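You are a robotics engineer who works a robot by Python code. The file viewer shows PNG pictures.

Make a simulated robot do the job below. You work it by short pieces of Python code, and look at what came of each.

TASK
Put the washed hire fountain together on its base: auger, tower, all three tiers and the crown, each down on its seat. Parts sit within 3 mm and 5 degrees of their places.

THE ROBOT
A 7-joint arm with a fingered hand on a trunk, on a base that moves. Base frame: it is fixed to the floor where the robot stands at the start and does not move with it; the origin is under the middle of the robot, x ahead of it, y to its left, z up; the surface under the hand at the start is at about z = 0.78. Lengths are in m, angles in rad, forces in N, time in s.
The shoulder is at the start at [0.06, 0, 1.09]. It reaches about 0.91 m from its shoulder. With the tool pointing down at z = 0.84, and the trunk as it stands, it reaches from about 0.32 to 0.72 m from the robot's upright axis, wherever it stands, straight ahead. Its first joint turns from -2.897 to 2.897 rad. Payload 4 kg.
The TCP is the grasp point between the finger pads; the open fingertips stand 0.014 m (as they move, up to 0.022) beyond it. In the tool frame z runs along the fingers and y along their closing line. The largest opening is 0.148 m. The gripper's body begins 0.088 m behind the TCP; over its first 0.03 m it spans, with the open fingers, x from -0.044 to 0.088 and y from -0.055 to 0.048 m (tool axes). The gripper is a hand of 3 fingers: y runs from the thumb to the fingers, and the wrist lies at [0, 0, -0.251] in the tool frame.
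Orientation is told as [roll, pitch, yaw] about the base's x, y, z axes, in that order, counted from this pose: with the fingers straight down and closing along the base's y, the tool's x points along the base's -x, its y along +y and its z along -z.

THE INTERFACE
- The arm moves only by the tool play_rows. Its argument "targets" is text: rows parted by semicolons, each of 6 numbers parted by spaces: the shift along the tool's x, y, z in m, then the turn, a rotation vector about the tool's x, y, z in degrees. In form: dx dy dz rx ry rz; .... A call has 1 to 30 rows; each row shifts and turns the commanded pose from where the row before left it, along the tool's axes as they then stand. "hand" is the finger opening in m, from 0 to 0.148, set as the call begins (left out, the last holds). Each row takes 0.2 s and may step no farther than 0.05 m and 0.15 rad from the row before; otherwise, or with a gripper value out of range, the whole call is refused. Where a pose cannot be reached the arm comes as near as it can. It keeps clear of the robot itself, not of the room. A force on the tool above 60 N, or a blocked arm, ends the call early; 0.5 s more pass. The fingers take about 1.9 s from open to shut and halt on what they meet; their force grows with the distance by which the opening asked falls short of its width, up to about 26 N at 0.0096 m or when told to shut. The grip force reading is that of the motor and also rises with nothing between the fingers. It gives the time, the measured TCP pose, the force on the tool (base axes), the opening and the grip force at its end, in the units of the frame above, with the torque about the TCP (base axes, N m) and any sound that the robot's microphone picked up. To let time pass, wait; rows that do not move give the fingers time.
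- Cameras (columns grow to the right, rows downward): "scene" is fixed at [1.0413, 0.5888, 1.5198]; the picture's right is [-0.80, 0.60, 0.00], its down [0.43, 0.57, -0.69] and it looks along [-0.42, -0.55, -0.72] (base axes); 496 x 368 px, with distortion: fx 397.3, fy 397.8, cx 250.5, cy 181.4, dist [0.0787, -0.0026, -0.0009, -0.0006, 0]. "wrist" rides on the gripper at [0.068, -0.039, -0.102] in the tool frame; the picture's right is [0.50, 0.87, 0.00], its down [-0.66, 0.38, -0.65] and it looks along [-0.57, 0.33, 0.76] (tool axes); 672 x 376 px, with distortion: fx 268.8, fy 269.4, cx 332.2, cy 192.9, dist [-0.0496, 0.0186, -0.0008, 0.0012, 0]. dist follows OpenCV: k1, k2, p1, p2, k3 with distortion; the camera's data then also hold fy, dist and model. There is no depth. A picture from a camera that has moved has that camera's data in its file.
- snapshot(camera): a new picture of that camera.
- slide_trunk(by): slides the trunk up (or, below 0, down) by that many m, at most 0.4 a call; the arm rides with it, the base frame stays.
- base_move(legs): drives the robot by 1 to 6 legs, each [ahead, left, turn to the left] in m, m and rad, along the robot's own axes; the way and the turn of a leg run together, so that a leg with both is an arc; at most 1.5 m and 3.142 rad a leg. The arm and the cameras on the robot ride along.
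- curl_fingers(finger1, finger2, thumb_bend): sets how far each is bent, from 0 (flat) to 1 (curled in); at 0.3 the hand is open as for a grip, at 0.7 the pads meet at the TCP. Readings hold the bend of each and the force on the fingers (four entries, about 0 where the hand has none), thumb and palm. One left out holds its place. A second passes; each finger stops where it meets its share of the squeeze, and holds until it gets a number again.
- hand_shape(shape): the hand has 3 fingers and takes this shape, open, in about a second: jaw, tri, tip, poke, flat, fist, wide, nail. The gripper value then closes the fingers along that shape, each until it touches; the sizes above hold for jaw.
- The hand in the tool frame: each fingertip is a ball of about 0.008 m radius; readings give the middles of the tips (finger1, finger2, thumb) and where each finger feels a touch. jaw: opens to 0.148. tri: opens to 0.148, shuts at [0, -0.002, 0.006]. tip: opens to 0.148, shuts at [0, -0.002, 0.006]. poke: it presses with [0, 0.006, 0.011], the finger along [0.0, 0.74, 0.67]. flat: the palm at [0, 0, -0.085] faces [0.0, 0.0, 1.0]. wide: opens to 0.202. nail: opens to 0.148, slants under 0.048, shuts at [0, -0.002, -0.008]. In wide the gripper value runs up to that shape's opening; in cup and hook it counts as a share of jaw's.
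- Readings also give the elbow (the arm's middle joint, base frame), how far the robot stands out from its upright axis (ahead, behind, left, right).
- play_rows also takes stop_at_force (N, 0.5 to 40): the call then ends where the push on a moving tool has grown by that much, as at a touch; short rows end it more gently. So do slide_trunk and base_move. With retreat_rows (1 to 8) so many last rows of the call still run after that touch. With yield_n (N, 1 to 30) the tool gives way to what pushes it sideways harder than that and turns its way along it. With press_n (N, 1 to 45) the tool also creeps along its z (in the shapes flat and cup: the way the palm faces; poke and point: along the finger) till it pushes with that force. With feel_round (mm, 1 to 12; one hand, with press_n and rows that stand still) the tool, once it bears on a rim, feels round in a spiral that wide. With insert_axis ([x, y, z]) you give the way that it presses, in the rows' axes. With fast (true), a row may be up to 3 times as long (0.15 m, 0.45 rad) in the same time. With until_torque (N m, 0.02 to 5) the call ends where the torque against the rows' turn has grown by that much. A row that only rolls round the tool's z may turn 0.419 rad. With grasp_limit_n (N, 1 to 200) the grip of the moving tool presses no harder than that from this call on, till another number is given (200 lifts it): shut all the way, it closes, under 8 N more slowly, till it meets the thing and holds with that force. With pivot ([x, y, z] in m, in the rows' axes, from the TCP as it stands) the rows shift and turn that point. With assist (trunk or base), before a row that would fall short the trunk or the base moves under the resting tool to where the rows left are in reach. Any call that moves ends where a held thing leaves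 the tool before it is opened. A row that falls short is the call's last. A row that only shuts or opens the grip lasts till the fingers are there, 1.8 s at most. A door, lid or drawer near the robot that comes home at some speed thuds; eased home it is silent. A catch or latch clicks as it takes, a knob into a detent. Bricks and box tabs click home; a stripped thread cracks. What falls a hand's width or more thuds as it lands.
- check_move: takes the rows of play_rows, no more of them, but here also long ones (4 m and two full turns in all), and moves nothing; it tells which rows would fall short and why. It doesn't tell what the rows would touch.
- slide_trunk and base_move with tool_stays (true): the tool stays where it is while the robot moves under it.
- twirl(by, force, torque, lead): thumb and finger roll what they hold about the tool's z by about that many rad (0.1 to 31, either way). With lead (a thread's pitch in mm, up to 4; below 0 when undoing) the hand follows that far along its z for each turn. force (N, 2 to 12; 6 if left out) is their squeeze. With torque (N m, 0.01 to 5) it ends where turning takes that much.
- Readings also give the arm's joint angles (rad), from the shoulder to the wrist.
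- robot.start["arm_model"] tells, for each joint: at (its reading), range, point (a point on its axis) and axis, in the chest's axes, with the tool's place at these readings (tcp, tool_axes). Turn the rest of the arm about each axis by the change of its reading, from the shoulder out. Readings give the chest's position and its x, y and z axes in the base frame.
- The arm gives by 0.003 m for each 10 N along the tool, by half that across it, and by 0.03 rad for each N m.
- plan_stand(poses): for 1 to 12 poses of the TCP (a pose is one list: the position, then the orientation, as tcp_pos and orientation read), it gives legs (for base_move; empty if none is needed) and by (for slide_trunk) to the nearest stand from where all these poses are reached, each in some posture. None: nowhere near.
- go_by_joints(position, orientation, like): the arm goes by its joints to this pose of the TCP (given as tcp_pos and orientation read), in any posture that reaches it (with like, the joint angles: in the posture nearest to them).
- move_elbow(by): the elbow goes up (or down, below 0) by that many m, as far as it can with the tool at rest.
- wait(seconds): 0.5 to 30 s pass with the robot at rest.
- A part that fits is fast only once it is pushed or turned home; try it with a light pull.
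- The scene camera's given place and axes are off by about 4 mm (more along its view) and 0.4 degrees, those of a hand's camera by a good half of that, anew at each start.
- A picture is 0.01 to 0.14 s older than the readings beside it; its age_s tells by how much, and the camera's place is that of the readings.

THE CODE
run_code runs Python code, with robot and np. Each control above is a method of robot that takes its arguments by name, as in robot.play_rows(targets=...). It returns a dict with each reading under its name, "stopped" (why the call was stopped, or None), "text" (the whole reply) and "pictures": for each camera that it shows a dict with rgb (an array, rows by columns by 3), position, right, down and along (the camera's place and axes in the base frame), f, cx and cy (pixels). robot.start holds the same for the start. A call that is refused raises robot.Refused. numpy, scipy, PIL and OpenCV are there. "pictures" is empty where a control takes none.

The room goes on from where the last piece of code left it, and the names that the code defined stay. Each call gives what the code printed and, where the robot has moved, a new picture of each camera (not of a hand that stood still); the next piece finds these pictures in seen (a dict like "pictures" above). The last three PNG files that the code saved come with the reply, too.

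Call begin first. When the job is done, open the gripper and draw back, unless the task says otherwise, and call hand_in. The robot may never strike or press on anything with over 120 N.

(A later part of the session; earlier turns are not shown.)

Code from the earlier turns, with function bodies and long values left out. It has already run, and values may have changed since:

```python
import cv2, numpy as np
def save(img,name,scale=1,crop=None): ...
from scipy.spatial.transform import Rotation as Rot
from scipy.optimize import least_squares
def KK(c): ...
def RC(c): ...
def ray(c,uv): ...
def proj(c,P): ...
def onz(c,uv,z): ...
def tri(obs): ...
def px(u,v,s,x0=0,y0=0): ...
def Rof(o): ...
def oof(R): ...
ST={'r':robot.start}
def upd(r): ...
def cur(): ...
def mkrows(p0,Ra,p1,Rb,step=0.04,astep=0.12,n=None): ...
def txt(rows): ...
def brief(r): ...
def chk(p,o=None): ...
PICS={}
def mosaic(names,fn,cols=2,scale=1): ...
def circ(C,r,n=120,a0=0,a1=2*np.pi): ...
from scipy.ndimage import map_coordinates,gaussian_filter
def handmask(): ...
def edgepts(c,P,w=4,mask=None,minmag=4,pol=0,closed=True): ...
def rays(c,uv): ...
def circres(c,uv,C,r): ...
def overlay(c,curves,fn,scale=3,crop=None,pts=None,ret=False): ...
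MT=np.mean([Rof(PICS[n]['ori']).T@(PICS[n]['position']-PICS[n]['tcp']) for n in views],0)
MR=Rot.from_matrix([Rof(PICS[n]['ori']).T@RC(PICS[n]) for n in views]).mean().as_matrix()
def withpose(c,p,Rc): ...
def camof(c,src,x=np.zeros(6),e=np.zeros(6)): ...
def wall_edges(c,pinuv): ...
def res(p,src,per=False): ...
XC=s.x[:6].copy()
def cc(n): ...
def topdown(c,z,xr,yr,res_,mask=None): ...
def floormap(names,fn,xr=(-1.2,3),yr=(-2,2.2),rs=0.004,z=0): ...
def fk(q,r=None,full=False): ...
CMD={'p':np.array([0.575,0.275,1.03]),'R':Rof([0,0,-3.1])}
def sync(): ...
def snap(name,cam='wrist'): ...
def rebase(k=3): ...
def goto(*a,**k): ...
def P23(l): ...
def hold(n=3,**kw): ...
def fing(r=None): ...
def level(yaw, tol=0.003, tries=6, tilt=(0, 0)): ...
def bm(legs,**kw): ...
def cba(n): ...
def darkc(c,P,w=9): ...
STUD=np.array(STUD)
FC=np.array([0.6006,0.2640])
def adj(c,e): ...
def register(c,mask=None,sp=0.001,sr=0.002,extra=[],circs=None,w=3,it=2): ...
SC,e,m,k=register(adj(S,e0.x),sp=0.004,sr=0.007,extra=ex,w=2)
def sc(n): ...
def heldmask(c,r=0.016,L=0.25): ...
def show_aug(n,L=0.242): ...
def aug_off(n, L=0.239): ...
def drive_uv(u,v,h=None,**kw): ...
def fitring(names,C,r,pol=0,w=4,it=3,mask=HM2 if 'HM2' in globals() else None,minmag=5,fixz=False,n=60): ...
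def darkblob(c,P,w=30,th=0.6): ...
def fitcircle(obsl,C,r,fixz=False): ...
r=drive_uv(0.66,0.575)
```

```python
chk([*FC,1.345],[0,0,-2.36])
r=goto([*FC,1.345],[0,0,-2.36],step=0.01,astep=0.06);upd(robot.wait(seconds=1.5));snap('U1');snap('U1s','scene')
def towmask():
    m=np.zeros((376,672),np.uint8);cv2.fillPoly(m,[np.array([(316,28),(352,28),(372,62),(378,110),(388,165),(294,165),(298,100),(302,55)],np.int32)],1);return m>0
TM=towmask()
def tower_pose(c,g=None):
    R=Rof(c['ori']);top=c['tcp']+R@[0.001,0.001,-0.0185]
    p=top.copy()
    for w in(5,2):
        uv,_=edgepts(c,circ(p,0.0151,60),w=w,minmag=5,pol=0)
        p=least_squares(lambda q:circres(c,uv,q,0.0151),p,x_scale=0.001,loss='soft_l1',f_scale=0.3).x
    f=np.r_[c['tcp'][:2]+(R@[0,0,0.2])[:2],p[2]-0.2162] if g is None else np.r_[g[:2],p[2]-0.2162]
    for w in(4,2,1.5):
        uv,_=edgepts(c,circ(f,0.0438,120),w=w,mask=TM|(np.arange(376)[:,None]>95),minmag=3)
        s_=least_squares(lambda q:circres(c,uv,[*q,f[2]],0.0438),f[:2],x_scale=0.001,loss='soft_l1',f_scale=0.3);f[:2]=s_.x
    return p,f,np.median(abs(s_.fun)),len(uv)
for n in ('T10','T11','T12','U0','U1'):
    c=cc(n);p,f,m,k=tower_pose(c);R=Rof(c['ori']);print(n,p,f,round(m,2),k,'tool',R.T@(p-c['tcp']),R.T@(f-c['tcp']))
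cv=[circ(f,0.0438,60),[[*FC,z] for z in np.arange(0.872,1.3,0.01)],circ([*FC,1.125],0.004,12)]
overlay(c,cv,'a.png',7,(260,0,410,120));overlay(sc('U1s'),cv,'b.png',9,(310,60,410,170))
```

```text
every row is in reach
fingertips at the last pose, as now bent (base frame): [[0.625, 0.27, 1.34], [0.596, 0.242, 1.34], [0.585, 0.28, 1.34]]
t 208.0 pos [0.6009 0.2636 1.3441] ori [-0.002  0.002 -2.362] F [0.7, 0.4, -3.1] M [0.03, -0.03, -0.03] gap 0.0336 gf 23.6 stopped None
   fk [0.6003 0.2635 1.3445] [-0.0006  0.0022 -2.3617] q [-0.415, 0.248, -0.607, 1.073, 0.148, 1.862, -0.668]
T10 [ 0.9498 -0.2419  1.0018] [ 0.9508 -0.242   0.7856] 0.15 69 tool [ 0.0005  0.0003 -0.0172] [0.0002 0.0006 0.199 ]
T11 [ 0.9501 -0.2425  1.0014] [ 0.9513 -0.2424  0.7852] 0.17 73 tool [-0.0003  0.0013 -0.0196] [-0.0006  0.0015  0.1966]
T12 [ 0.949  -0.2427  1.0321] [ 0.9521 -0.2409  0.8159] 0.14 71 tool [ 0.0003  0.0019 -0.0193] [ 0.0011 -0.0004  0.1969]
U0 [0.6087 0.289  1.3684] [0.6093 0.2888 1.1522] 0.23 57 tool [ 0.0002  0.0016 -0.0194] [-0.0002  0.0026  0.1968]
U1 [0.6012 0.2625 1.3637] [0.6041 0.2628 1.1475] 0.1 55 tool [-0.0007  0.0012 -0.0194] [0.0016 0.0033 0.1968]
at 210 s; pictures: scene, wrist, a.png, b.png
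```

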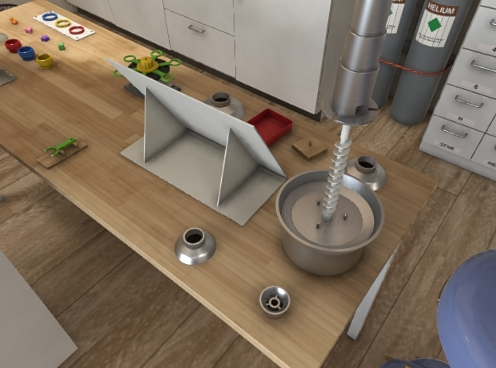

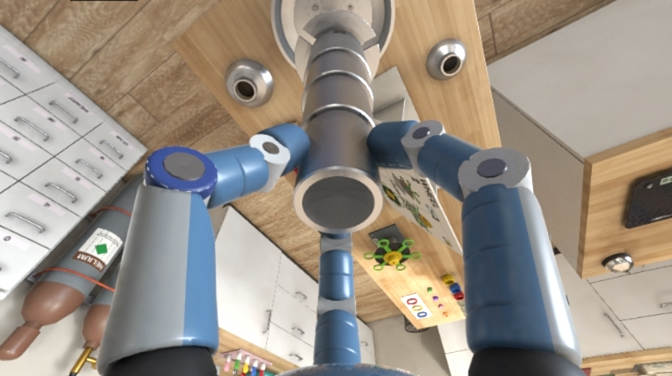

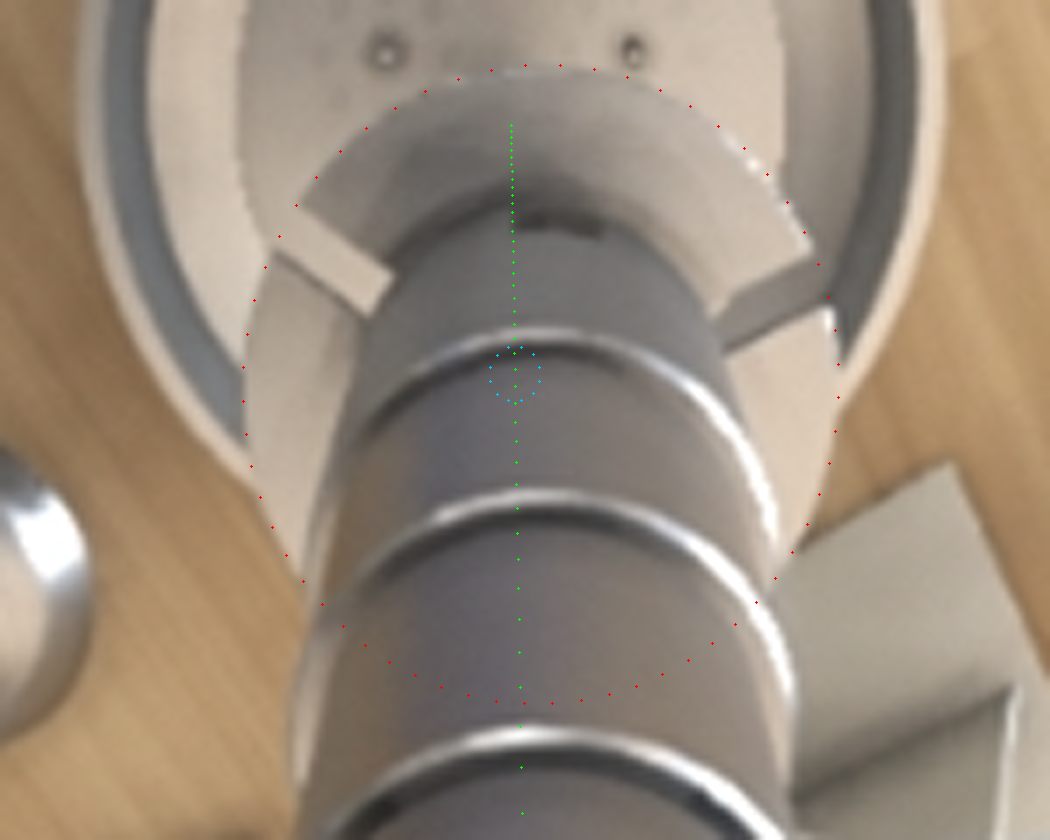

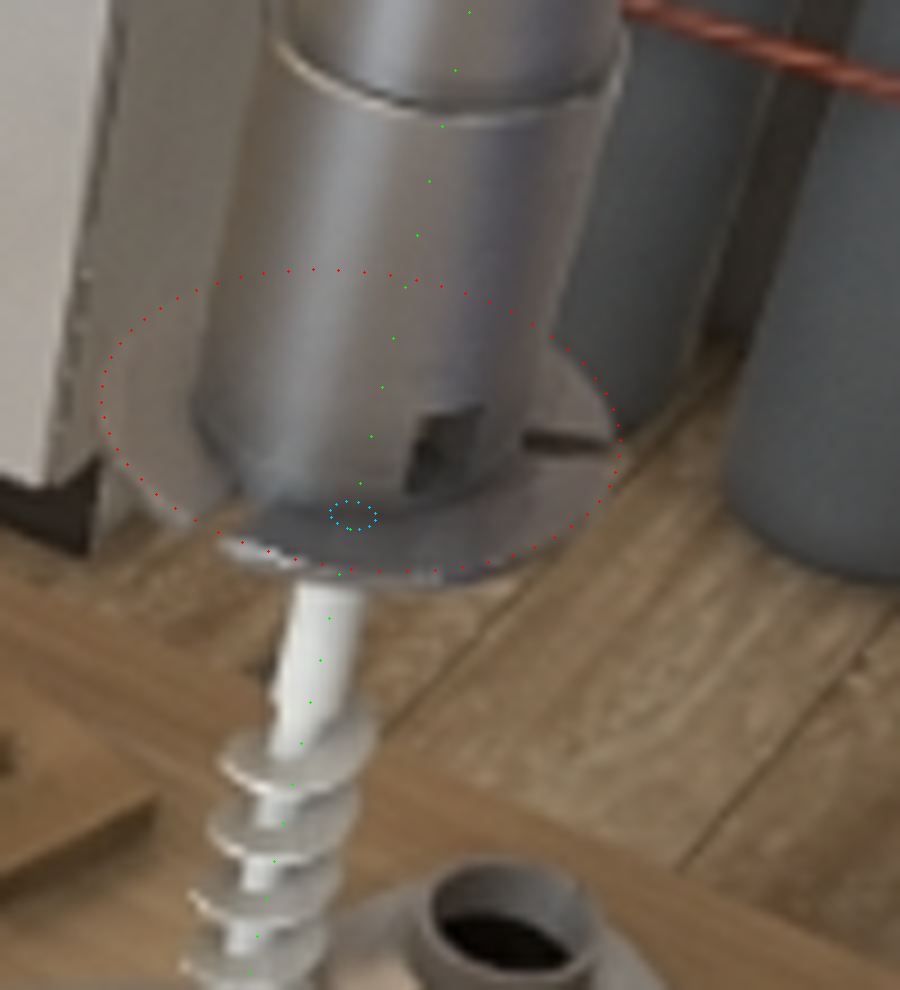

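```python
def bigmask():
    m=np.zeros((376,672),np.uint8);m[116:,:]=1;cv2.circle(m,(335,54),52,1,-1);m[60:,285:390]=1;return m>0
BM=bigmask()
def slot_angles(c,f,guess=(14.5,134.5)):
    g=gaussian_filter(c['rgb'].astype(float),(0.5,0.5,0));out=[]
    for a0 in guess:
        best=[]
        ts=np.arange(-8,8.01,0.1)
        sc_=[]
        for t in ts:
            a=np.radians(a0+t);e=np.array([np.cos(a),np.sin(a),0]);n=np.array([-e[1],e[0],0]);rr=np.linspace(0.032,0.042,12)[:,None]
            v=0
            for sgn in(-1,1):
                A=proj(c,f+rr*e+sgn*(0.0036+0.0006)*n);B=proj(c,f+rr*e+sgn*(0.0036-0.0006)*n)
                d=np.stack([map_coordinates(g[...,j],A.T[::-1],order=1)-map_coordinates(g[...,j],B.T[::-1],order=1) for j in range(3)],1)
                v+=np.sqrt(np.linalg.norm(d.mean(0)))
            sc_.append(v)
        out.append(ts[np.argmax(sc_)])
    return np.round(out,1)
def tmeasure(n,show=False):
    snap(n);c=cc(n);W,e,m,k=register(c,BM);R=Rof(c['ori'])
    p,f,m2,k2=tower_pose(W,c['tcp']+R@TFG);sa=slot_angles(W,f)
    print(n,'top',np.round((p[:2]-FC)*1000,1),round(p[2],4),'foot',np.round((f[:2]-FC)*1000,1),round(f[2],4),'fit',round(m2,2),k2,'slots',sa,'reg',np.round(e*1000,1),k)
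    if show:
        snap(n+'s','scene');cv=[circ(f,0.0438,60),[[*FC,z] for z in np.arange(0.872,1.3,0.01)],STUD]
        v=int(proj(SC,f)[0][1]);u=int(proj(SC,f)[0][0])
        mosaic([overlay(W,cv,None,7,(275,0,395,110),ret=True),overlay(sc(n+'s'),cv,None,10,(u-42,v-45,u+42,v+32),ret=True)],'a.png')
    return p,f,sa
TFG=np.array([0.001,0.002,0.197])
for i in range(4):
    tmeasure('U2');upd(robot.wait(seconds=0.7))
```

```text
U2 top [ 0.9 -0.8] 1.365 foot [ 4.  -0.2] 1.1488 fit 0.1 55 slots [-5.2 -5.1] reg [ 0.3  0.7  1.5  1.1 -0.8  0. ] [14, 19, 24]
U2 top [ 0.9 -0.8] 1.365 foot [ 4.  -0.2] 1.1488 fit 0.12 54 slots [-5.1 -5. ] reg [ 0.3  0.6  1.5  1.1 -0.8  0. ] [14, 19, 24]
U2 top [ 1.  -0.7] 1.3651 foot [ 4.1 -0.1] 1.1489 fit 0.09 55 slots [-5.2 -5. ] reg [ 0.3  0.7  1.5  1.1 -0.8  0. ] [14, 19, 24]
U2 top [ 1.  -0.4] 1.3651 foot [ 4.1 -0.3] 1.1489 fit 0.1 52 slots [-4.3 -4.2] reg [ 0.3  0.7  1.5  1.1 -0.8  0. ] [14, 19, 24]
at 212 s; pictures: scene, wrist
```

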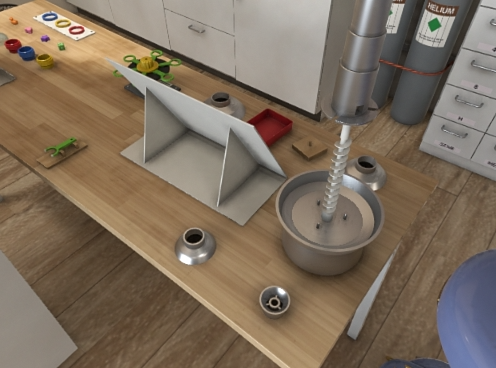

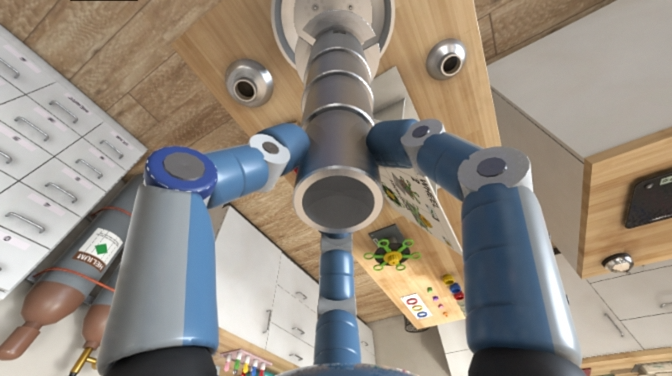

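```python
def tcorrect(p,f,sa,dz=0,tilt=True,yaw=True,step=0.004,**kw):
    d=(f[:2]-p[:2])/0.2162
    rv=np.array([-d[1],d[0],0]) if tilt else np.zeros(3)
    if yaw: rv[2]=-np.radians(np.mean(sa))
    Rd=Rot.from_rotvec(rv).as_matrix();t=np.array(ST['r']['tcp_pos'])
    f2=t+Rd@(f-t)
    return goto(CMD['p']+np.r_[FC-f2[:2],dz],Rd@CMD['R'],step=step,astep=0.03,**kw)
p,f,sa=tmeasure('U3')
r=tcorrect(p,f,sa,dz=-0.008);upd(robot.wait(seconds=1.0))
p,f,sa=tmeasure('U4',True)
```

```text
U3 top [ 1.  -0.5] 1.365 foot [ 4.1 -0.3] 1.1488 fit 0.12 55 slots [-4.3 -4.2] reg [ 0.3  0.7  1.5  1.1 -0.8  0. ] [14, 19, 24]
t 213.4 pos [0.5991 0.2644 1.3351] ori [-0.009 -0.016 -2.282] F [0.0, 0.0, -3.6] M [0.02, 0.0, -0.01] gap 0.0336 gf 23.8 stopped None
   fk [0.5984 0.2644 1.3358] [-0.0098 -0.0137 -2.2831] q [-0.429, 0.227, -0.593, 1.126, 0.113, 1.822, -0.735]
U4 top [1.1 3.9] 1.3573 foot [-1.1 -1.1] 1.1411 fit 0.24 61 slots [ 0.5 -0.3] reg [ 0.3  0.2  1.9  0.1 -1.3  0.1] [14, 20, 24]
at 214 s; pictures: scene, wrist, a.png
```

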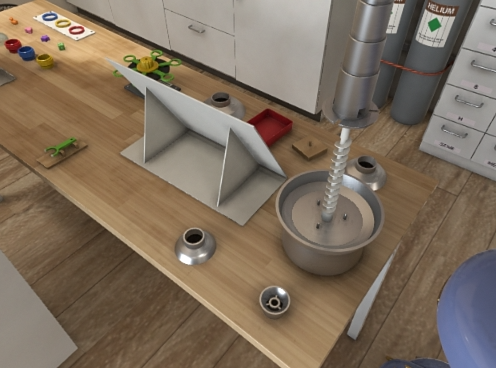

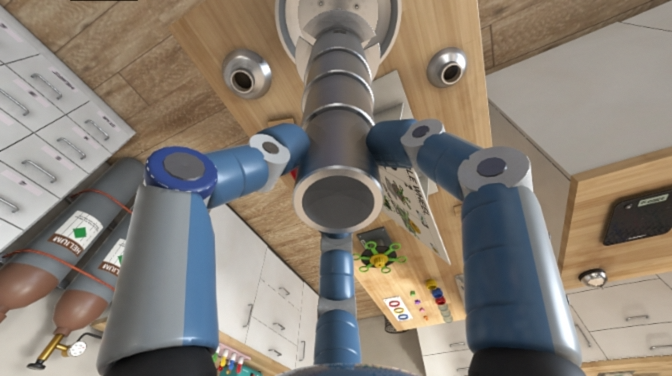

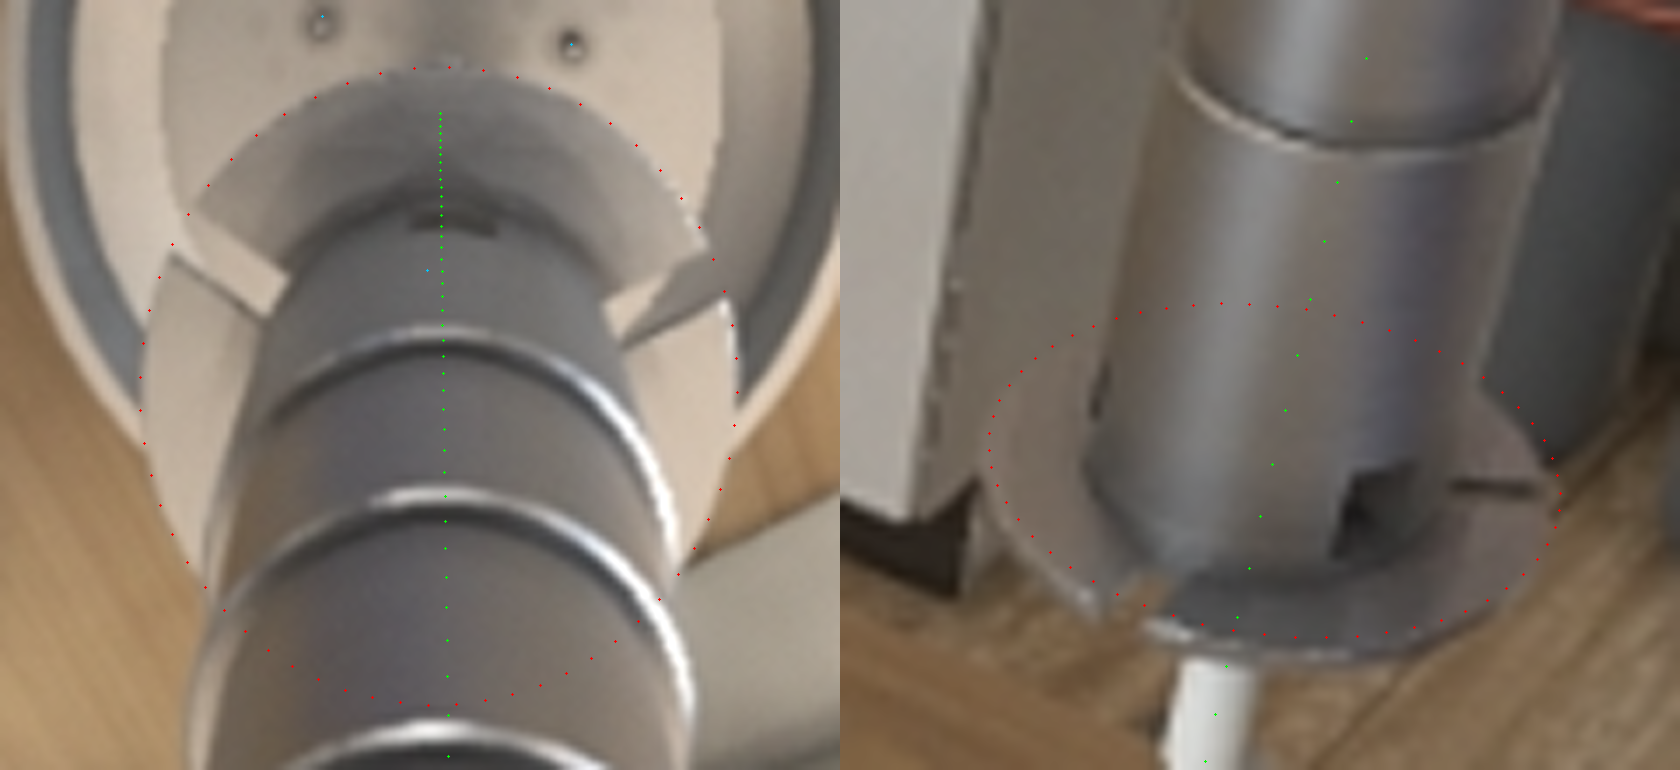

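```python
def tower_pose(c,g=None,Rt=None,dz=-0.0194):
    # c: camera; the top ring lies in a plane square to the tool
    Rt=RC(c)@(Rot.from_rotvec(XC[3:]).as_matrix()@MR).T;pt=c['position']-Rt@(MT+XC[:3])
    ct=withpose(c,MT+XC[:3],Rot.from_rotvec(XC[3:]).as_matrix()@MR)
    q=np.array([0.0,0.0012])
    for w in(4,2):
        uv,_=edgepts(ct,circ([*q,dz],0.0151,60),w=w,minmag=5)
        s1=least_squares(lambda q:circres(ct,uv,[*q,dz],0.0151),q,x_scale=0.001,loss='soft_l1',f_scale=0.3);q=s1.x
    p=pt+Rt@np.r_[q,dz];ST['topq']=(q,np.median(abs(s1.fun)))
    f=np.r_[(pt+Rt@TFG)[:2],p[2]-0.2162]
    for w in(4,2,1.5):
        uv,_=edgepts(c,circ(f,0.0438,120),w=w,mask=TM|(np.arange(376)[:,None]>95),minmag=3)
        s_=least_squares(lambda q:circres(c,uv,[*q,f[2]],0.0438),f[:2],x_scale=0.001,loss='soft_l1',f_scale=0.3);f[:2]=s_.x
    return p,f,np.median(abs(s_.fun)),len(uv)
p,f,sa=tmeasure('U5',True);print(ST['topq'])
mosaic([cv2.resize(PICS[n]['rgb'][0:250,250:430],None,fx=4,fy=4,interpolation=cv2.INTER_CUBIC) for n in ('U3','U5')],'b.png')
```

```text
U5 top [-0.9  0.5] 1.3569 foot [-1.1 -1.1] 1.1407 fit 0.22 62 slots [ 0.4 -0.2] reg [ 0.3  0.2  1.9  0.2 -1.3  0.1] [14, 20, 24]
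(array([0.0005, 0.0002]), np.float64(0.15501030509066227))
at 214 s; pictures: a.png, b.png
```

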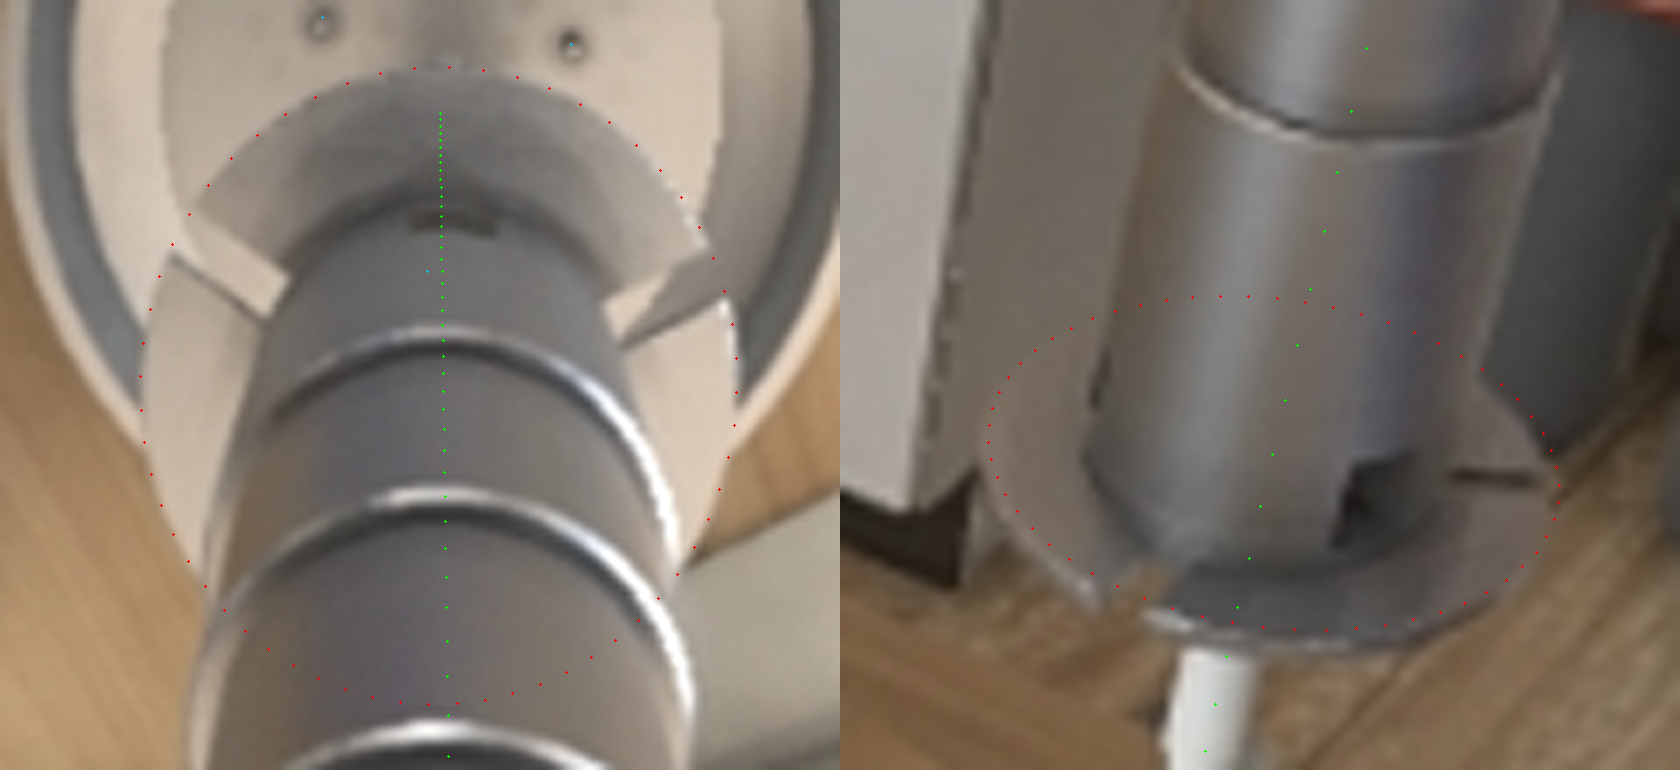

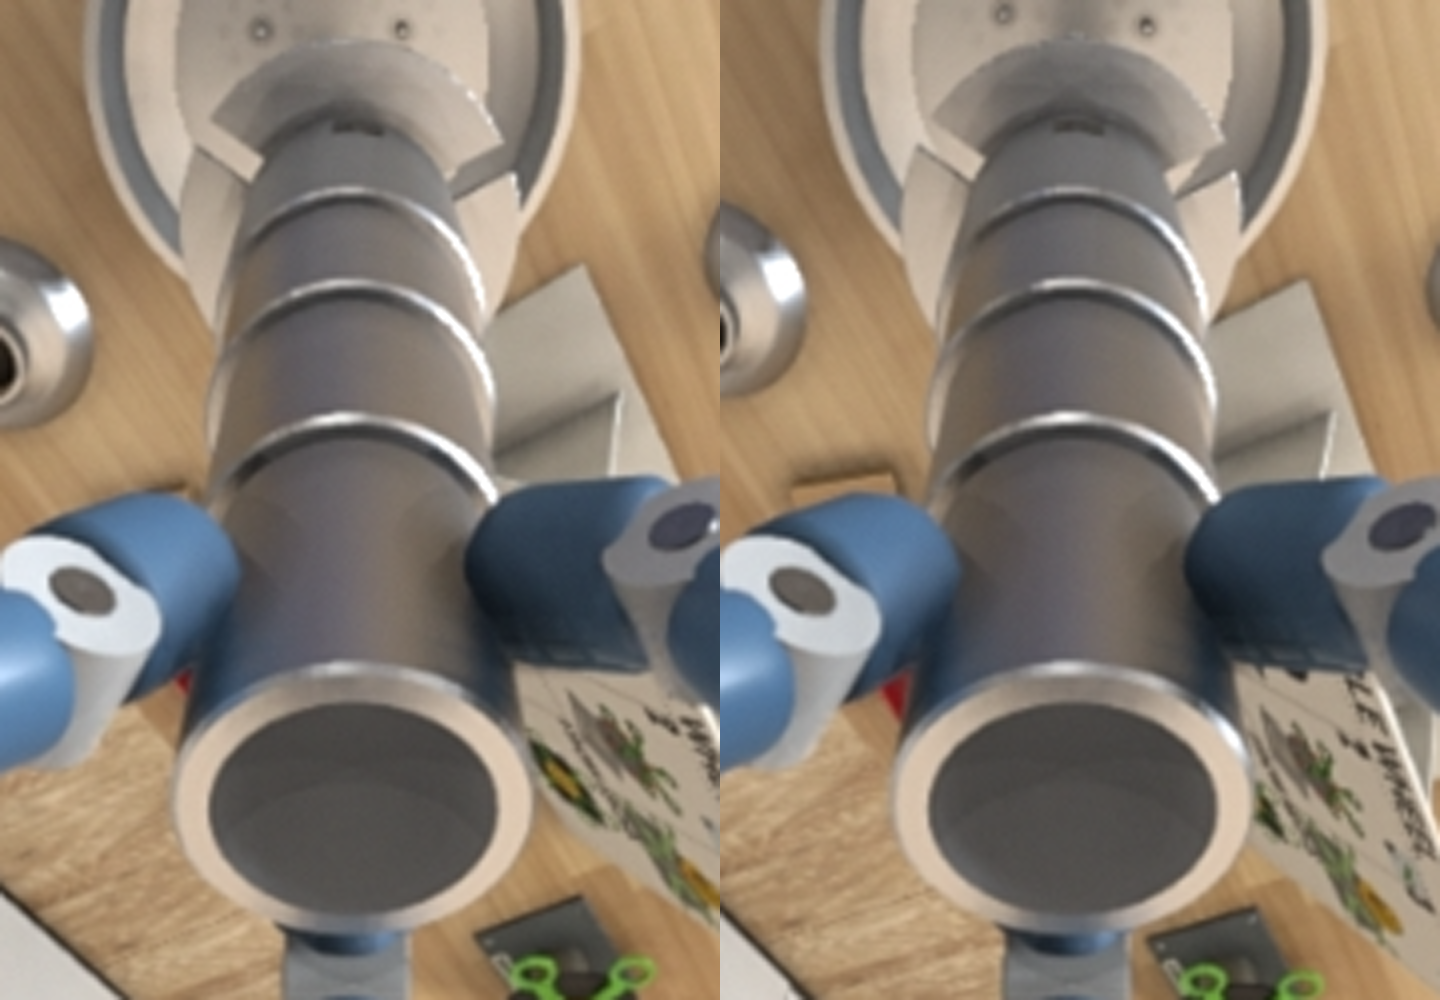

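```python
r=goto(CMD['p']+[0.0008,0.0012,-0.003],None)
r=goto(CMD['p']+[0,0,-0.042],None,step=0.004,stop_at_force=2.5);upd(robot.wait(seconds=0.7))
p,f,sa=tmeasure('U6',True)
```

```text
t 215.0 pos [0.6006 0.2653 1.3354] ori [-0.009 -0.016 -2.284] F [-0.5, -0.5, -3.1] M [0.01, 0.0, -0.01] gap 0.0336 gf 24.2 stopped None
   fk [0.6005 0.266  1.3338] [-0.0091 -0.0146 -2.2831] q [-0.438, 0.22, -0.59, 1.141, 0.108, 1.812, -0.726]
t 217.8 pos [0.5997 0.2667 1.2916] ori [-0.009 -0.016 -2.284] F [-0.1, 0.0, -1.7] M [-0.03, -0.01, -0.01] gap 0.0336 gf 23.9 stopped None
   fk [0.5998 0.2659 1.291 ] [-0.0072 -0.0135 -2.2834] q [-0.464, 0.173, -0.574, 1.332, 0.079, 1.66, -0.707]
U6 top [0.1 1.7] 1.3112 foot [-0.3  0.3] 1.095 fit 0.2 56 slots [-0.6 -1.1] reg [ 0.3  0.3  0.7  0.4 -1.2  0.1] [16, 23, 29]
at 219 s; pictures: scene, wrist, a.png
```

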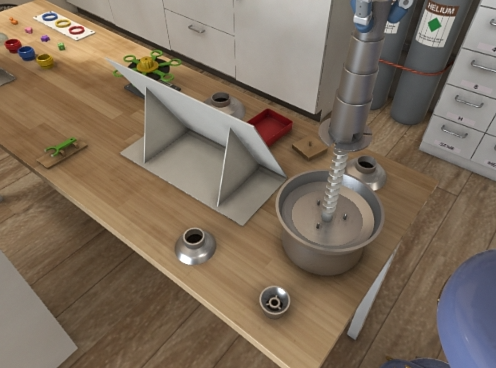

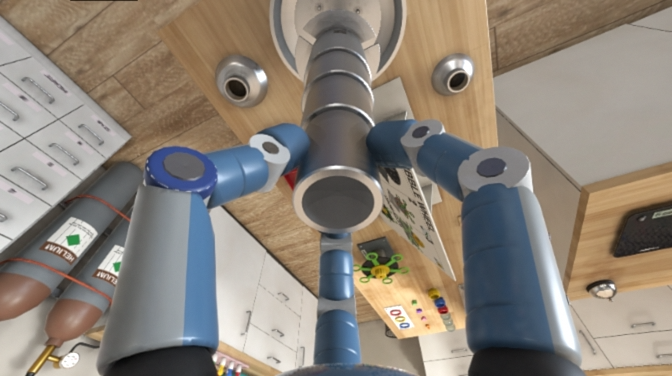

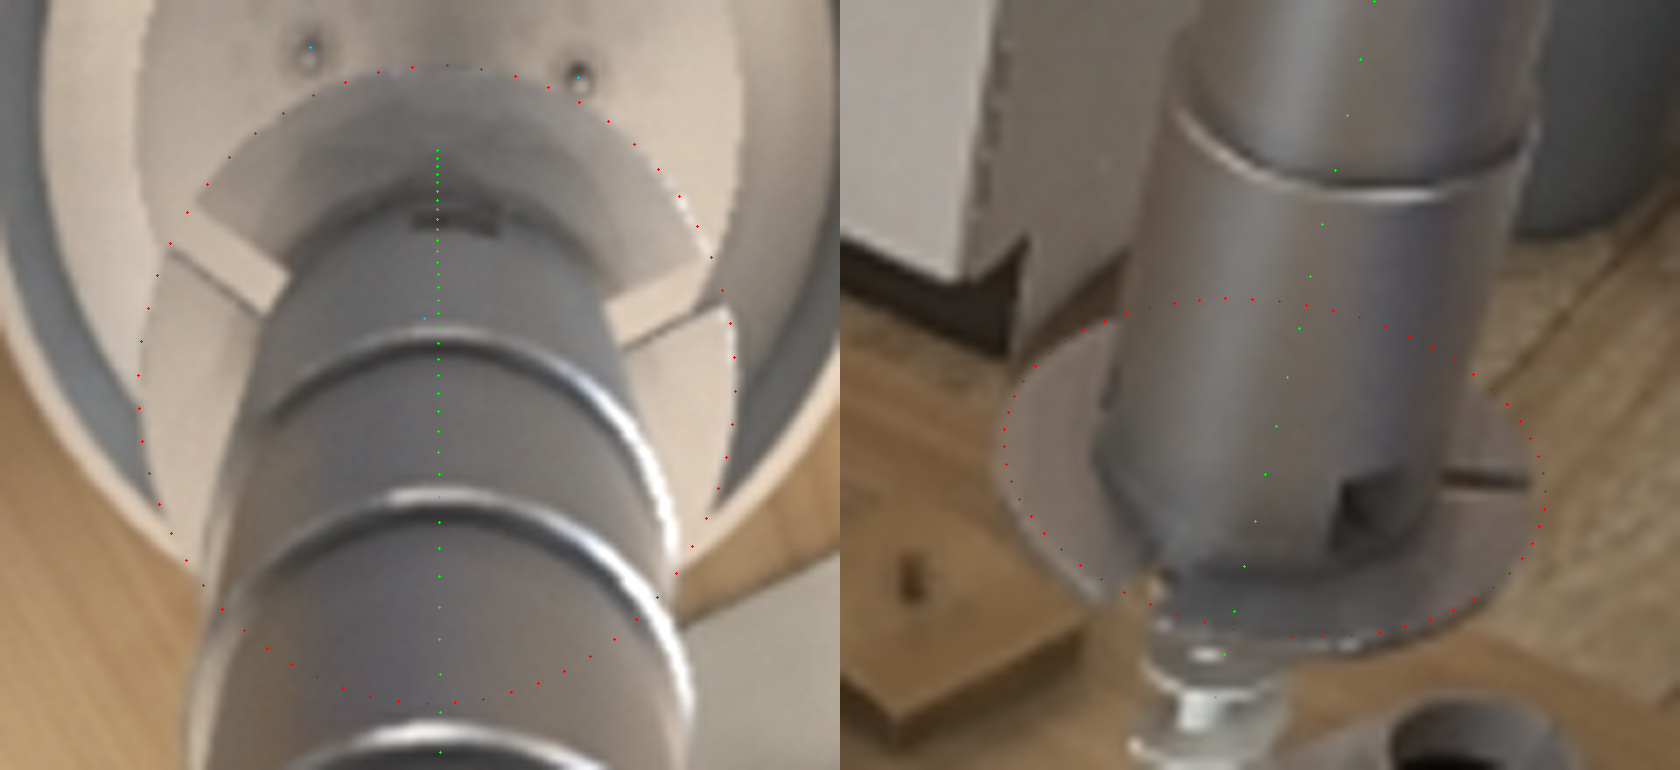

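```python
r=goto(CMD['p']+[0,0,-0.036],None,step=0.002,stop_at_force=2.5);r=upd(robot.wait(seconds=0.7));print(r['mean force'])
p,f,sa=tmeasure('U7',True)
```

```text
t 222.8 pos [0.5994 0.2652 1.2561] ori [-0.009 -0.016 -2.284] F [0.5, -0.8, -4.2] M [0.0, 0.01, 0.02] gap 0.0336 gf 23.6 stopped None
   fk [0.5985 0.2658 1.2558] [-0.0099 -0.0134 -2.2836] q [-0.471, 0.155, -0.564, 1.461, 0.066, 1.548, -0.7]
[0.09, 0.1, -3.59]
U7 top [-1.4  1.7] 1.2763 foot [-1.6  0.7] 1.0601 fit 0.2 51 slots [-1.3 -0.8] reg [ 0.2  0.4  1.2  0.4 -0.6  0.1] [18, 29, 34]
at 224 s; pictures: scene, wrist, a.png
```

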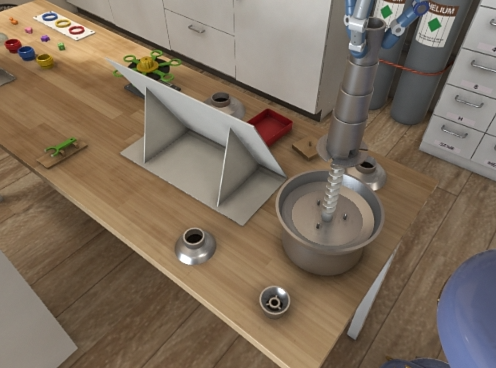

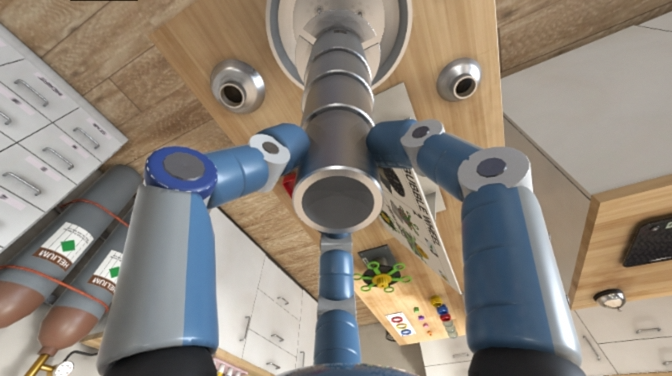

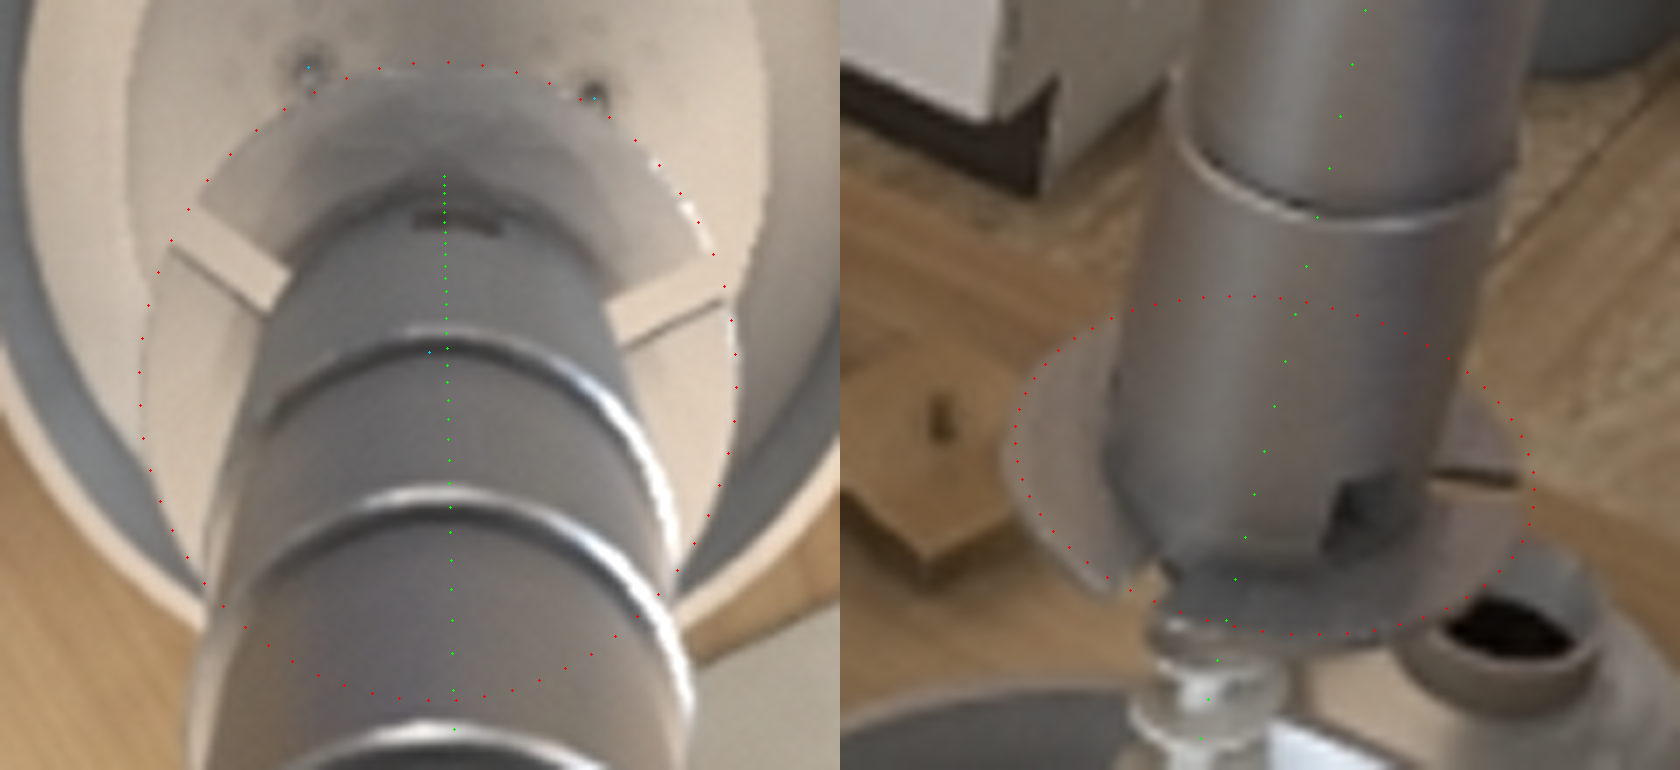

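```python
while f[2]>0.899:
    dz=-min(0.04,f[2]-0.896)
    err=0.5*(p[:2]-FC)*0.5+0.75*(f[:2]-FC)
    r=goto(CMD['p']+np.r_[-0.8*err,dz],None,step=0.004,stop_at_force=2.5,quiet=True);r2=upd(robot.wait(seconds=0.6));print(r2['mean force'],r2['tcp_pos'])
    p,f,sa=tmeasure('U8')
    if r['stopped']:break
p,f,sa=tmeasure('U8',True)
```

```text
[-0.09, 0.03, -3.47] [0.6006, 0.2649, 1.2171]
U8 top [1.2 0.9] 1.2362 foot [-0.2 -0.4] 1.02 fit 0.3 55 slots [-0.8  1.1] reg [ 0.4  0.2 -0.1  0.3 -0.8  0.1] [21, 33, 39]
[-0.14, -0.29, -3.66] [0.5988, 0.2646, 1.1775]
U8 top [-0.4  1. ] 1.1966 foot [-1.4 -0.2] 0.9804 fit 0.27 46 slots [-1.   0.5] reg [-0.1  0.8 -0.1  0.9 -0.2 -0. ] [15, 40, 44]
[-0.07, -0.07, -3.38] [0.6029, 0.2652, 1.137]
U8 top [2.  1.1] 1.1567 foot [ 1.  -0.2] 0.9405 fit 0.34 48 slots [-0.5  0.2] reg [-0.   0.5  0.4  0.4 -0.4 -0. ] [36, 45, 49]
[-0.06, -0.04, -3.5] [0.5999, 0.2641, 1.0975]
U8 top [0.6 0.4] 1.1167 foot [ 0.6 -0.9] 0.9005 fit 0.23 66 slots [-0.4 -0.1] reg [ 0.5  0.8 -0.   0.6 -1.4  0.1] [44, 50, 44]
[0.02, 0.1, -2.98] [0.5998, 0.2647, 1.0926]
U8 top [0.4 1.5] 1.1123 foot [0.3 0.1] 0.8961 fit 0.26 65 slots [-0.4 -0.3] reg [ 0.7  0.5  0.3  0.3 -1.8  0.1] [45, 50, 44]
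U8 top [0.4 1.5] 1.1123 foot [0.3 0.1] 0.8961 fit 0.26 65 slots [-0.4 -0.3] reg [ 0.7  0.5  0.3  0.3 -1.8  0.1] [44, 50, 44]
at 238 s; pictures: scene, wrist, a.png
```

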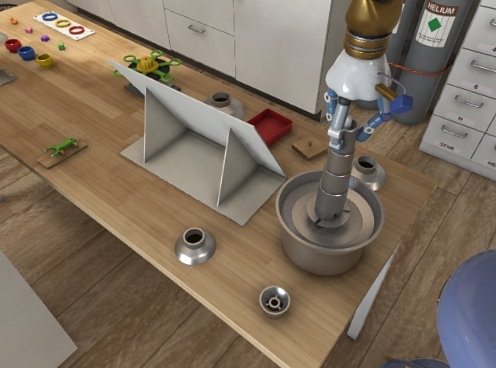

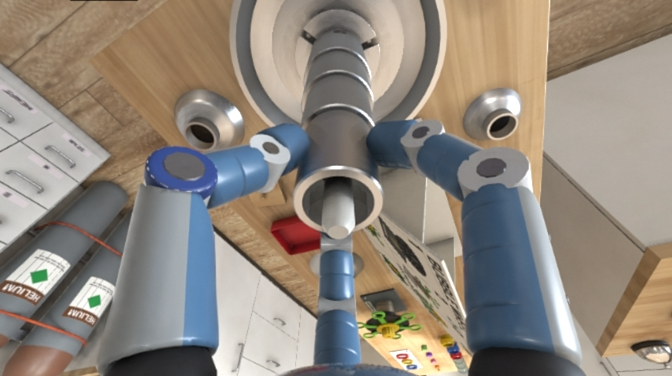

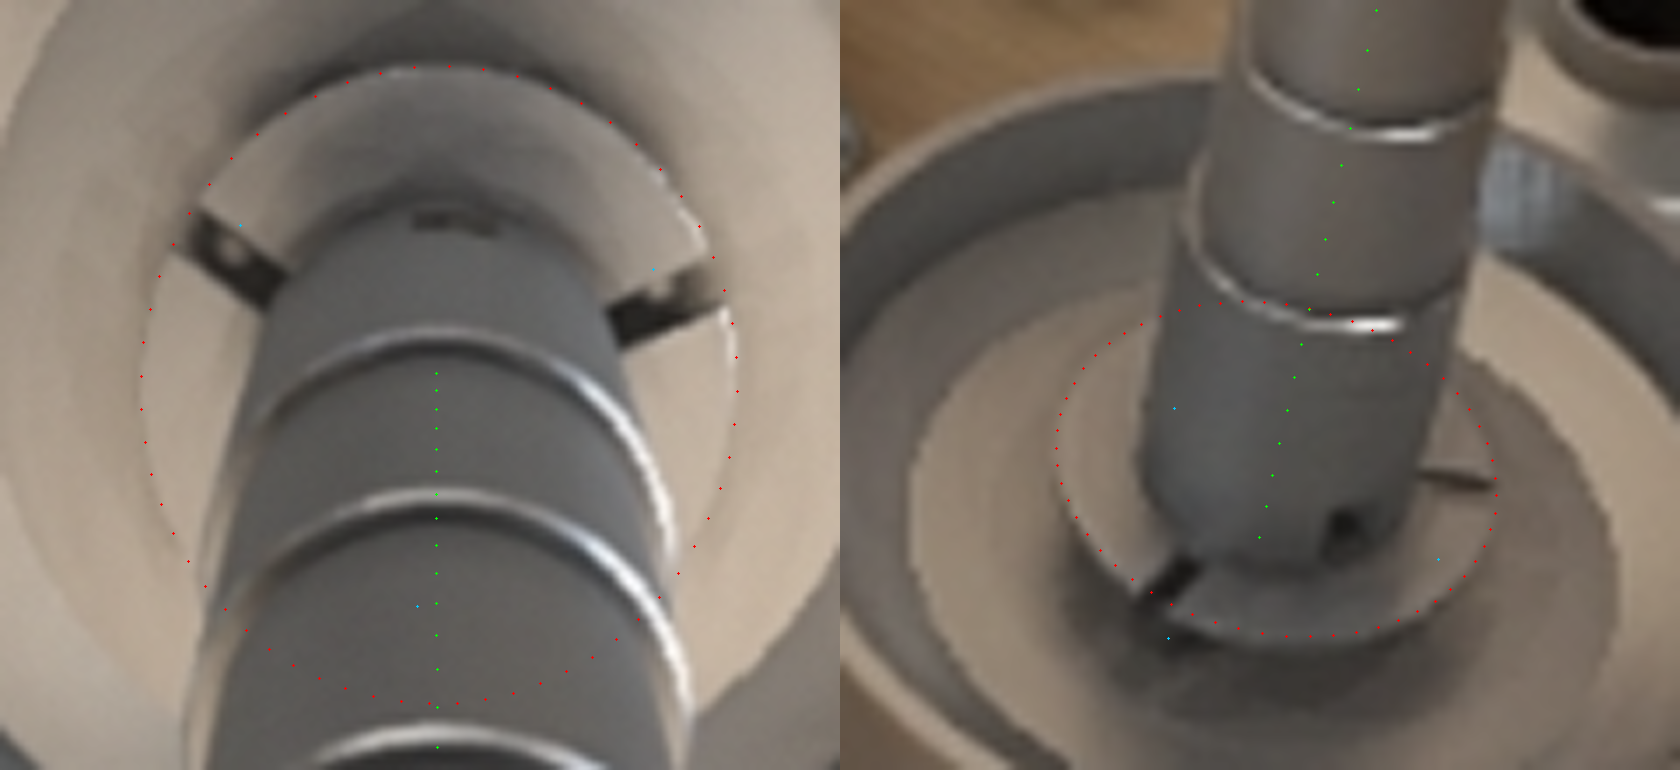

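```python
r=goto(CMD['p']+[-0.0002,-0.0002,-0.027],None,step=0.001,stop_at_force=4.5);r2=upd(robot.wait(seconds=0.7));print(r2['mean force'],r2['tcp_pos']);fing()
p,f,sa=tmeasure('U9',True)
```

```text
SYNC 
t 240.3 pos [0.5999 0.2659 1.0867] ori [-0.009 -0.016 -2.284] F [0.6, 0.6, -2.4] M [-0.04, 0.04, 0.02] gap 0.0338 gf 24.3 stopped stopped in row 8: the force on the tool changed by as much as was asked; the commanded pose now lies on the row's line, as far along as the tool got
   fk [0.6001 0.2657 1.0879] [-0.0072 -0.0137 -2.2842] q [-0.482, 0.251, -0.571, 1.883, 0.138, 1.047, -0.754]
[-0.33, 0.19, -1.55] [0.5999, 0.2659, 1.0867]
gap 0.0338 gf 23.7 bend [0.62, 0.62, 0.61] ff [21.8, 22.2, 0.0, 0.0, 22.5, 0.0] tips [[0.0211, 0.0121, 0.0054], [-0.0197, 0.0124, 0.0054], [-0.0001, -0.0223, 0.0054]]
U9 top [0.6 0.8] 1.1072 foot [-0.9  0.8] 0.891 fit 0.26 69 slots [-0.7 -0.7] reg [ 0.4  0.6  0.8  0.3 -0.7  0.1] [45, 51, 42]
at 241 s; pictures: scene, wrist, a.png
```

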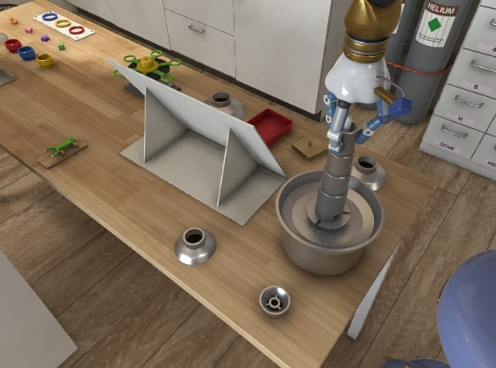

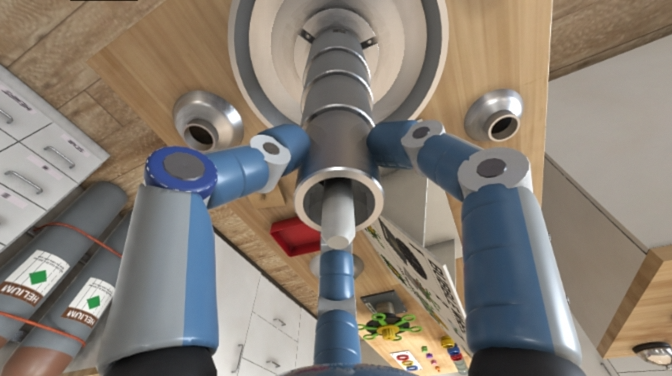

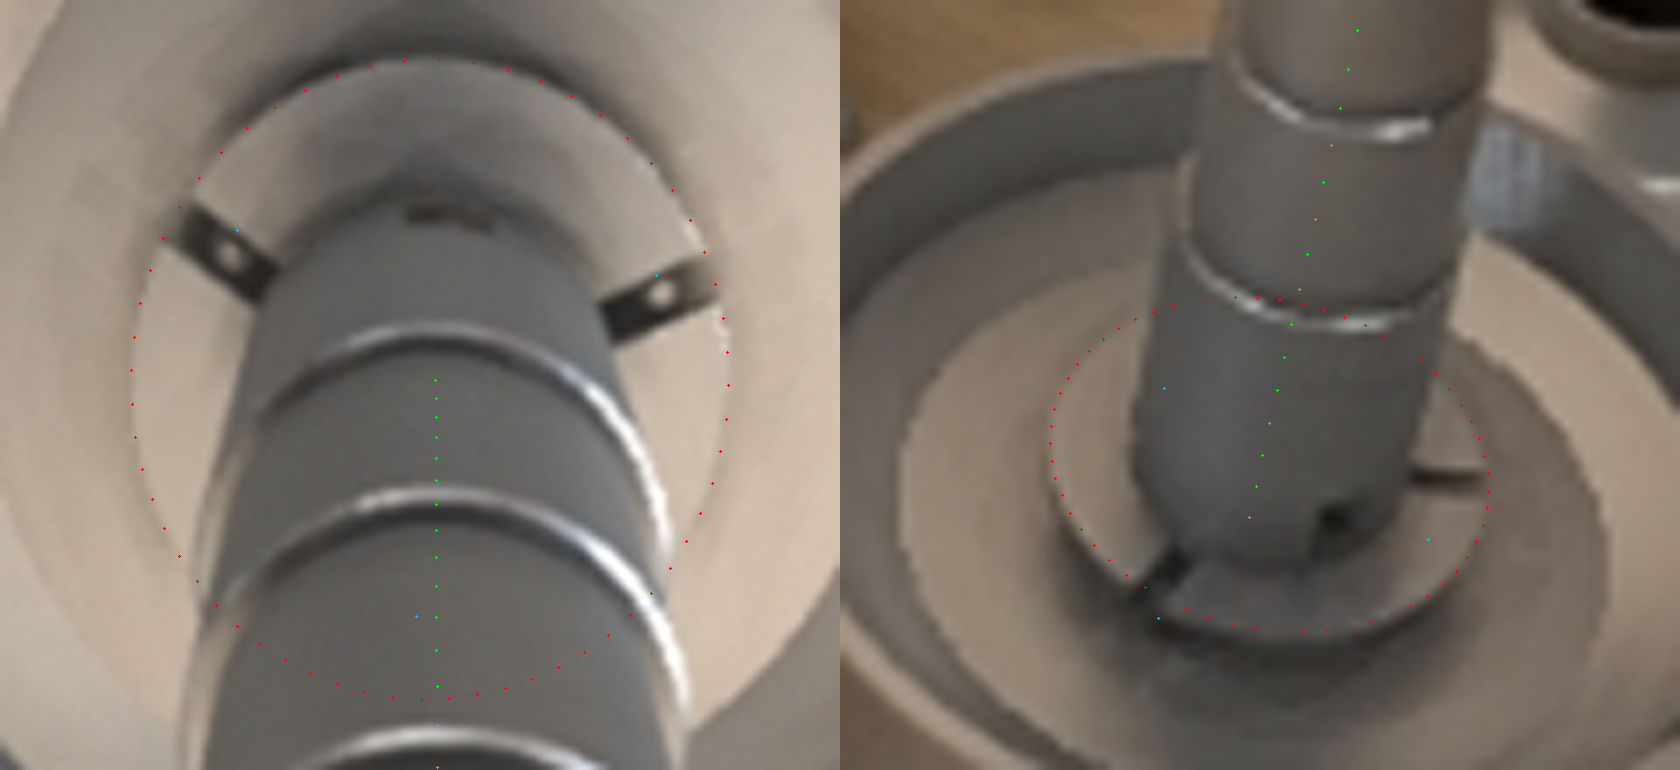

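```python
# after a stop the commanded orientation is the one before it
r=goto(CMD['p']+[0,0,0.003],None);r2=upd(robot.wait(seconds=0.7));print(r2['mean force'])
p,f,sa=tmeasure('U10')
r=tcorrect(p,f,sa,tilt=False);r2=upd(robot.wait(seconds=0.7));print(r2['mean force'])
p,f,sa=tmeasure('U11',True)
```

```text
t 241.6 pos [0.6008 0.2657 1.0911] ori [-0.009 -0.016 -2.284] F [-0.2, 0.2, -4.3] M [0.0, -0.02, -0.01] gap 0.0338 gf 24.5 stopped None
   fk [0.6001 0.2653 1.0904] [-0.008  -0.0149 -2.2847] q [-0.483, 0.248, -0.571, 1.878, 0.134, 1.054, -0.75]
[-0.2, -0.28, -3.74]
U10 top [0.9 0.8] 1.11 foot [-0.5  0.5] 0.8938 fit 0.22 67 slots [-0.5 -0.7] reg [ 0.6 -0.1  0.2 -0.2 -1.2  0.1] [46, 51, 44]
t 242.7 pos [0.6009 0.2656 1.0908] ori [-0.008 -0.013 -2.275] F [0.8, 0.3, -3.7] M [0.02, 0.01, 0.01] gap 0.0338 gf 24.1 stopped None
   fk [0.6004 0.2655 1.0896] [-0.01   -0.0141 -2.2747] q [-0.482, 0.25, -0.569, 1.878, 0.134, 1.054, -0.759]
[-0.03, 0.15, -3.27]
U11 top [0.9 0.1] 1.1097 foot [-0.1  0.4] 0.8935 fit 0.24 68 slots [0.3 0.3] reg [-0.1  0.1 -0.3  0.2 -0.2 -0. ] [44, 51, 44]
at 243 s; pictures: scene, wrist, a.png
```

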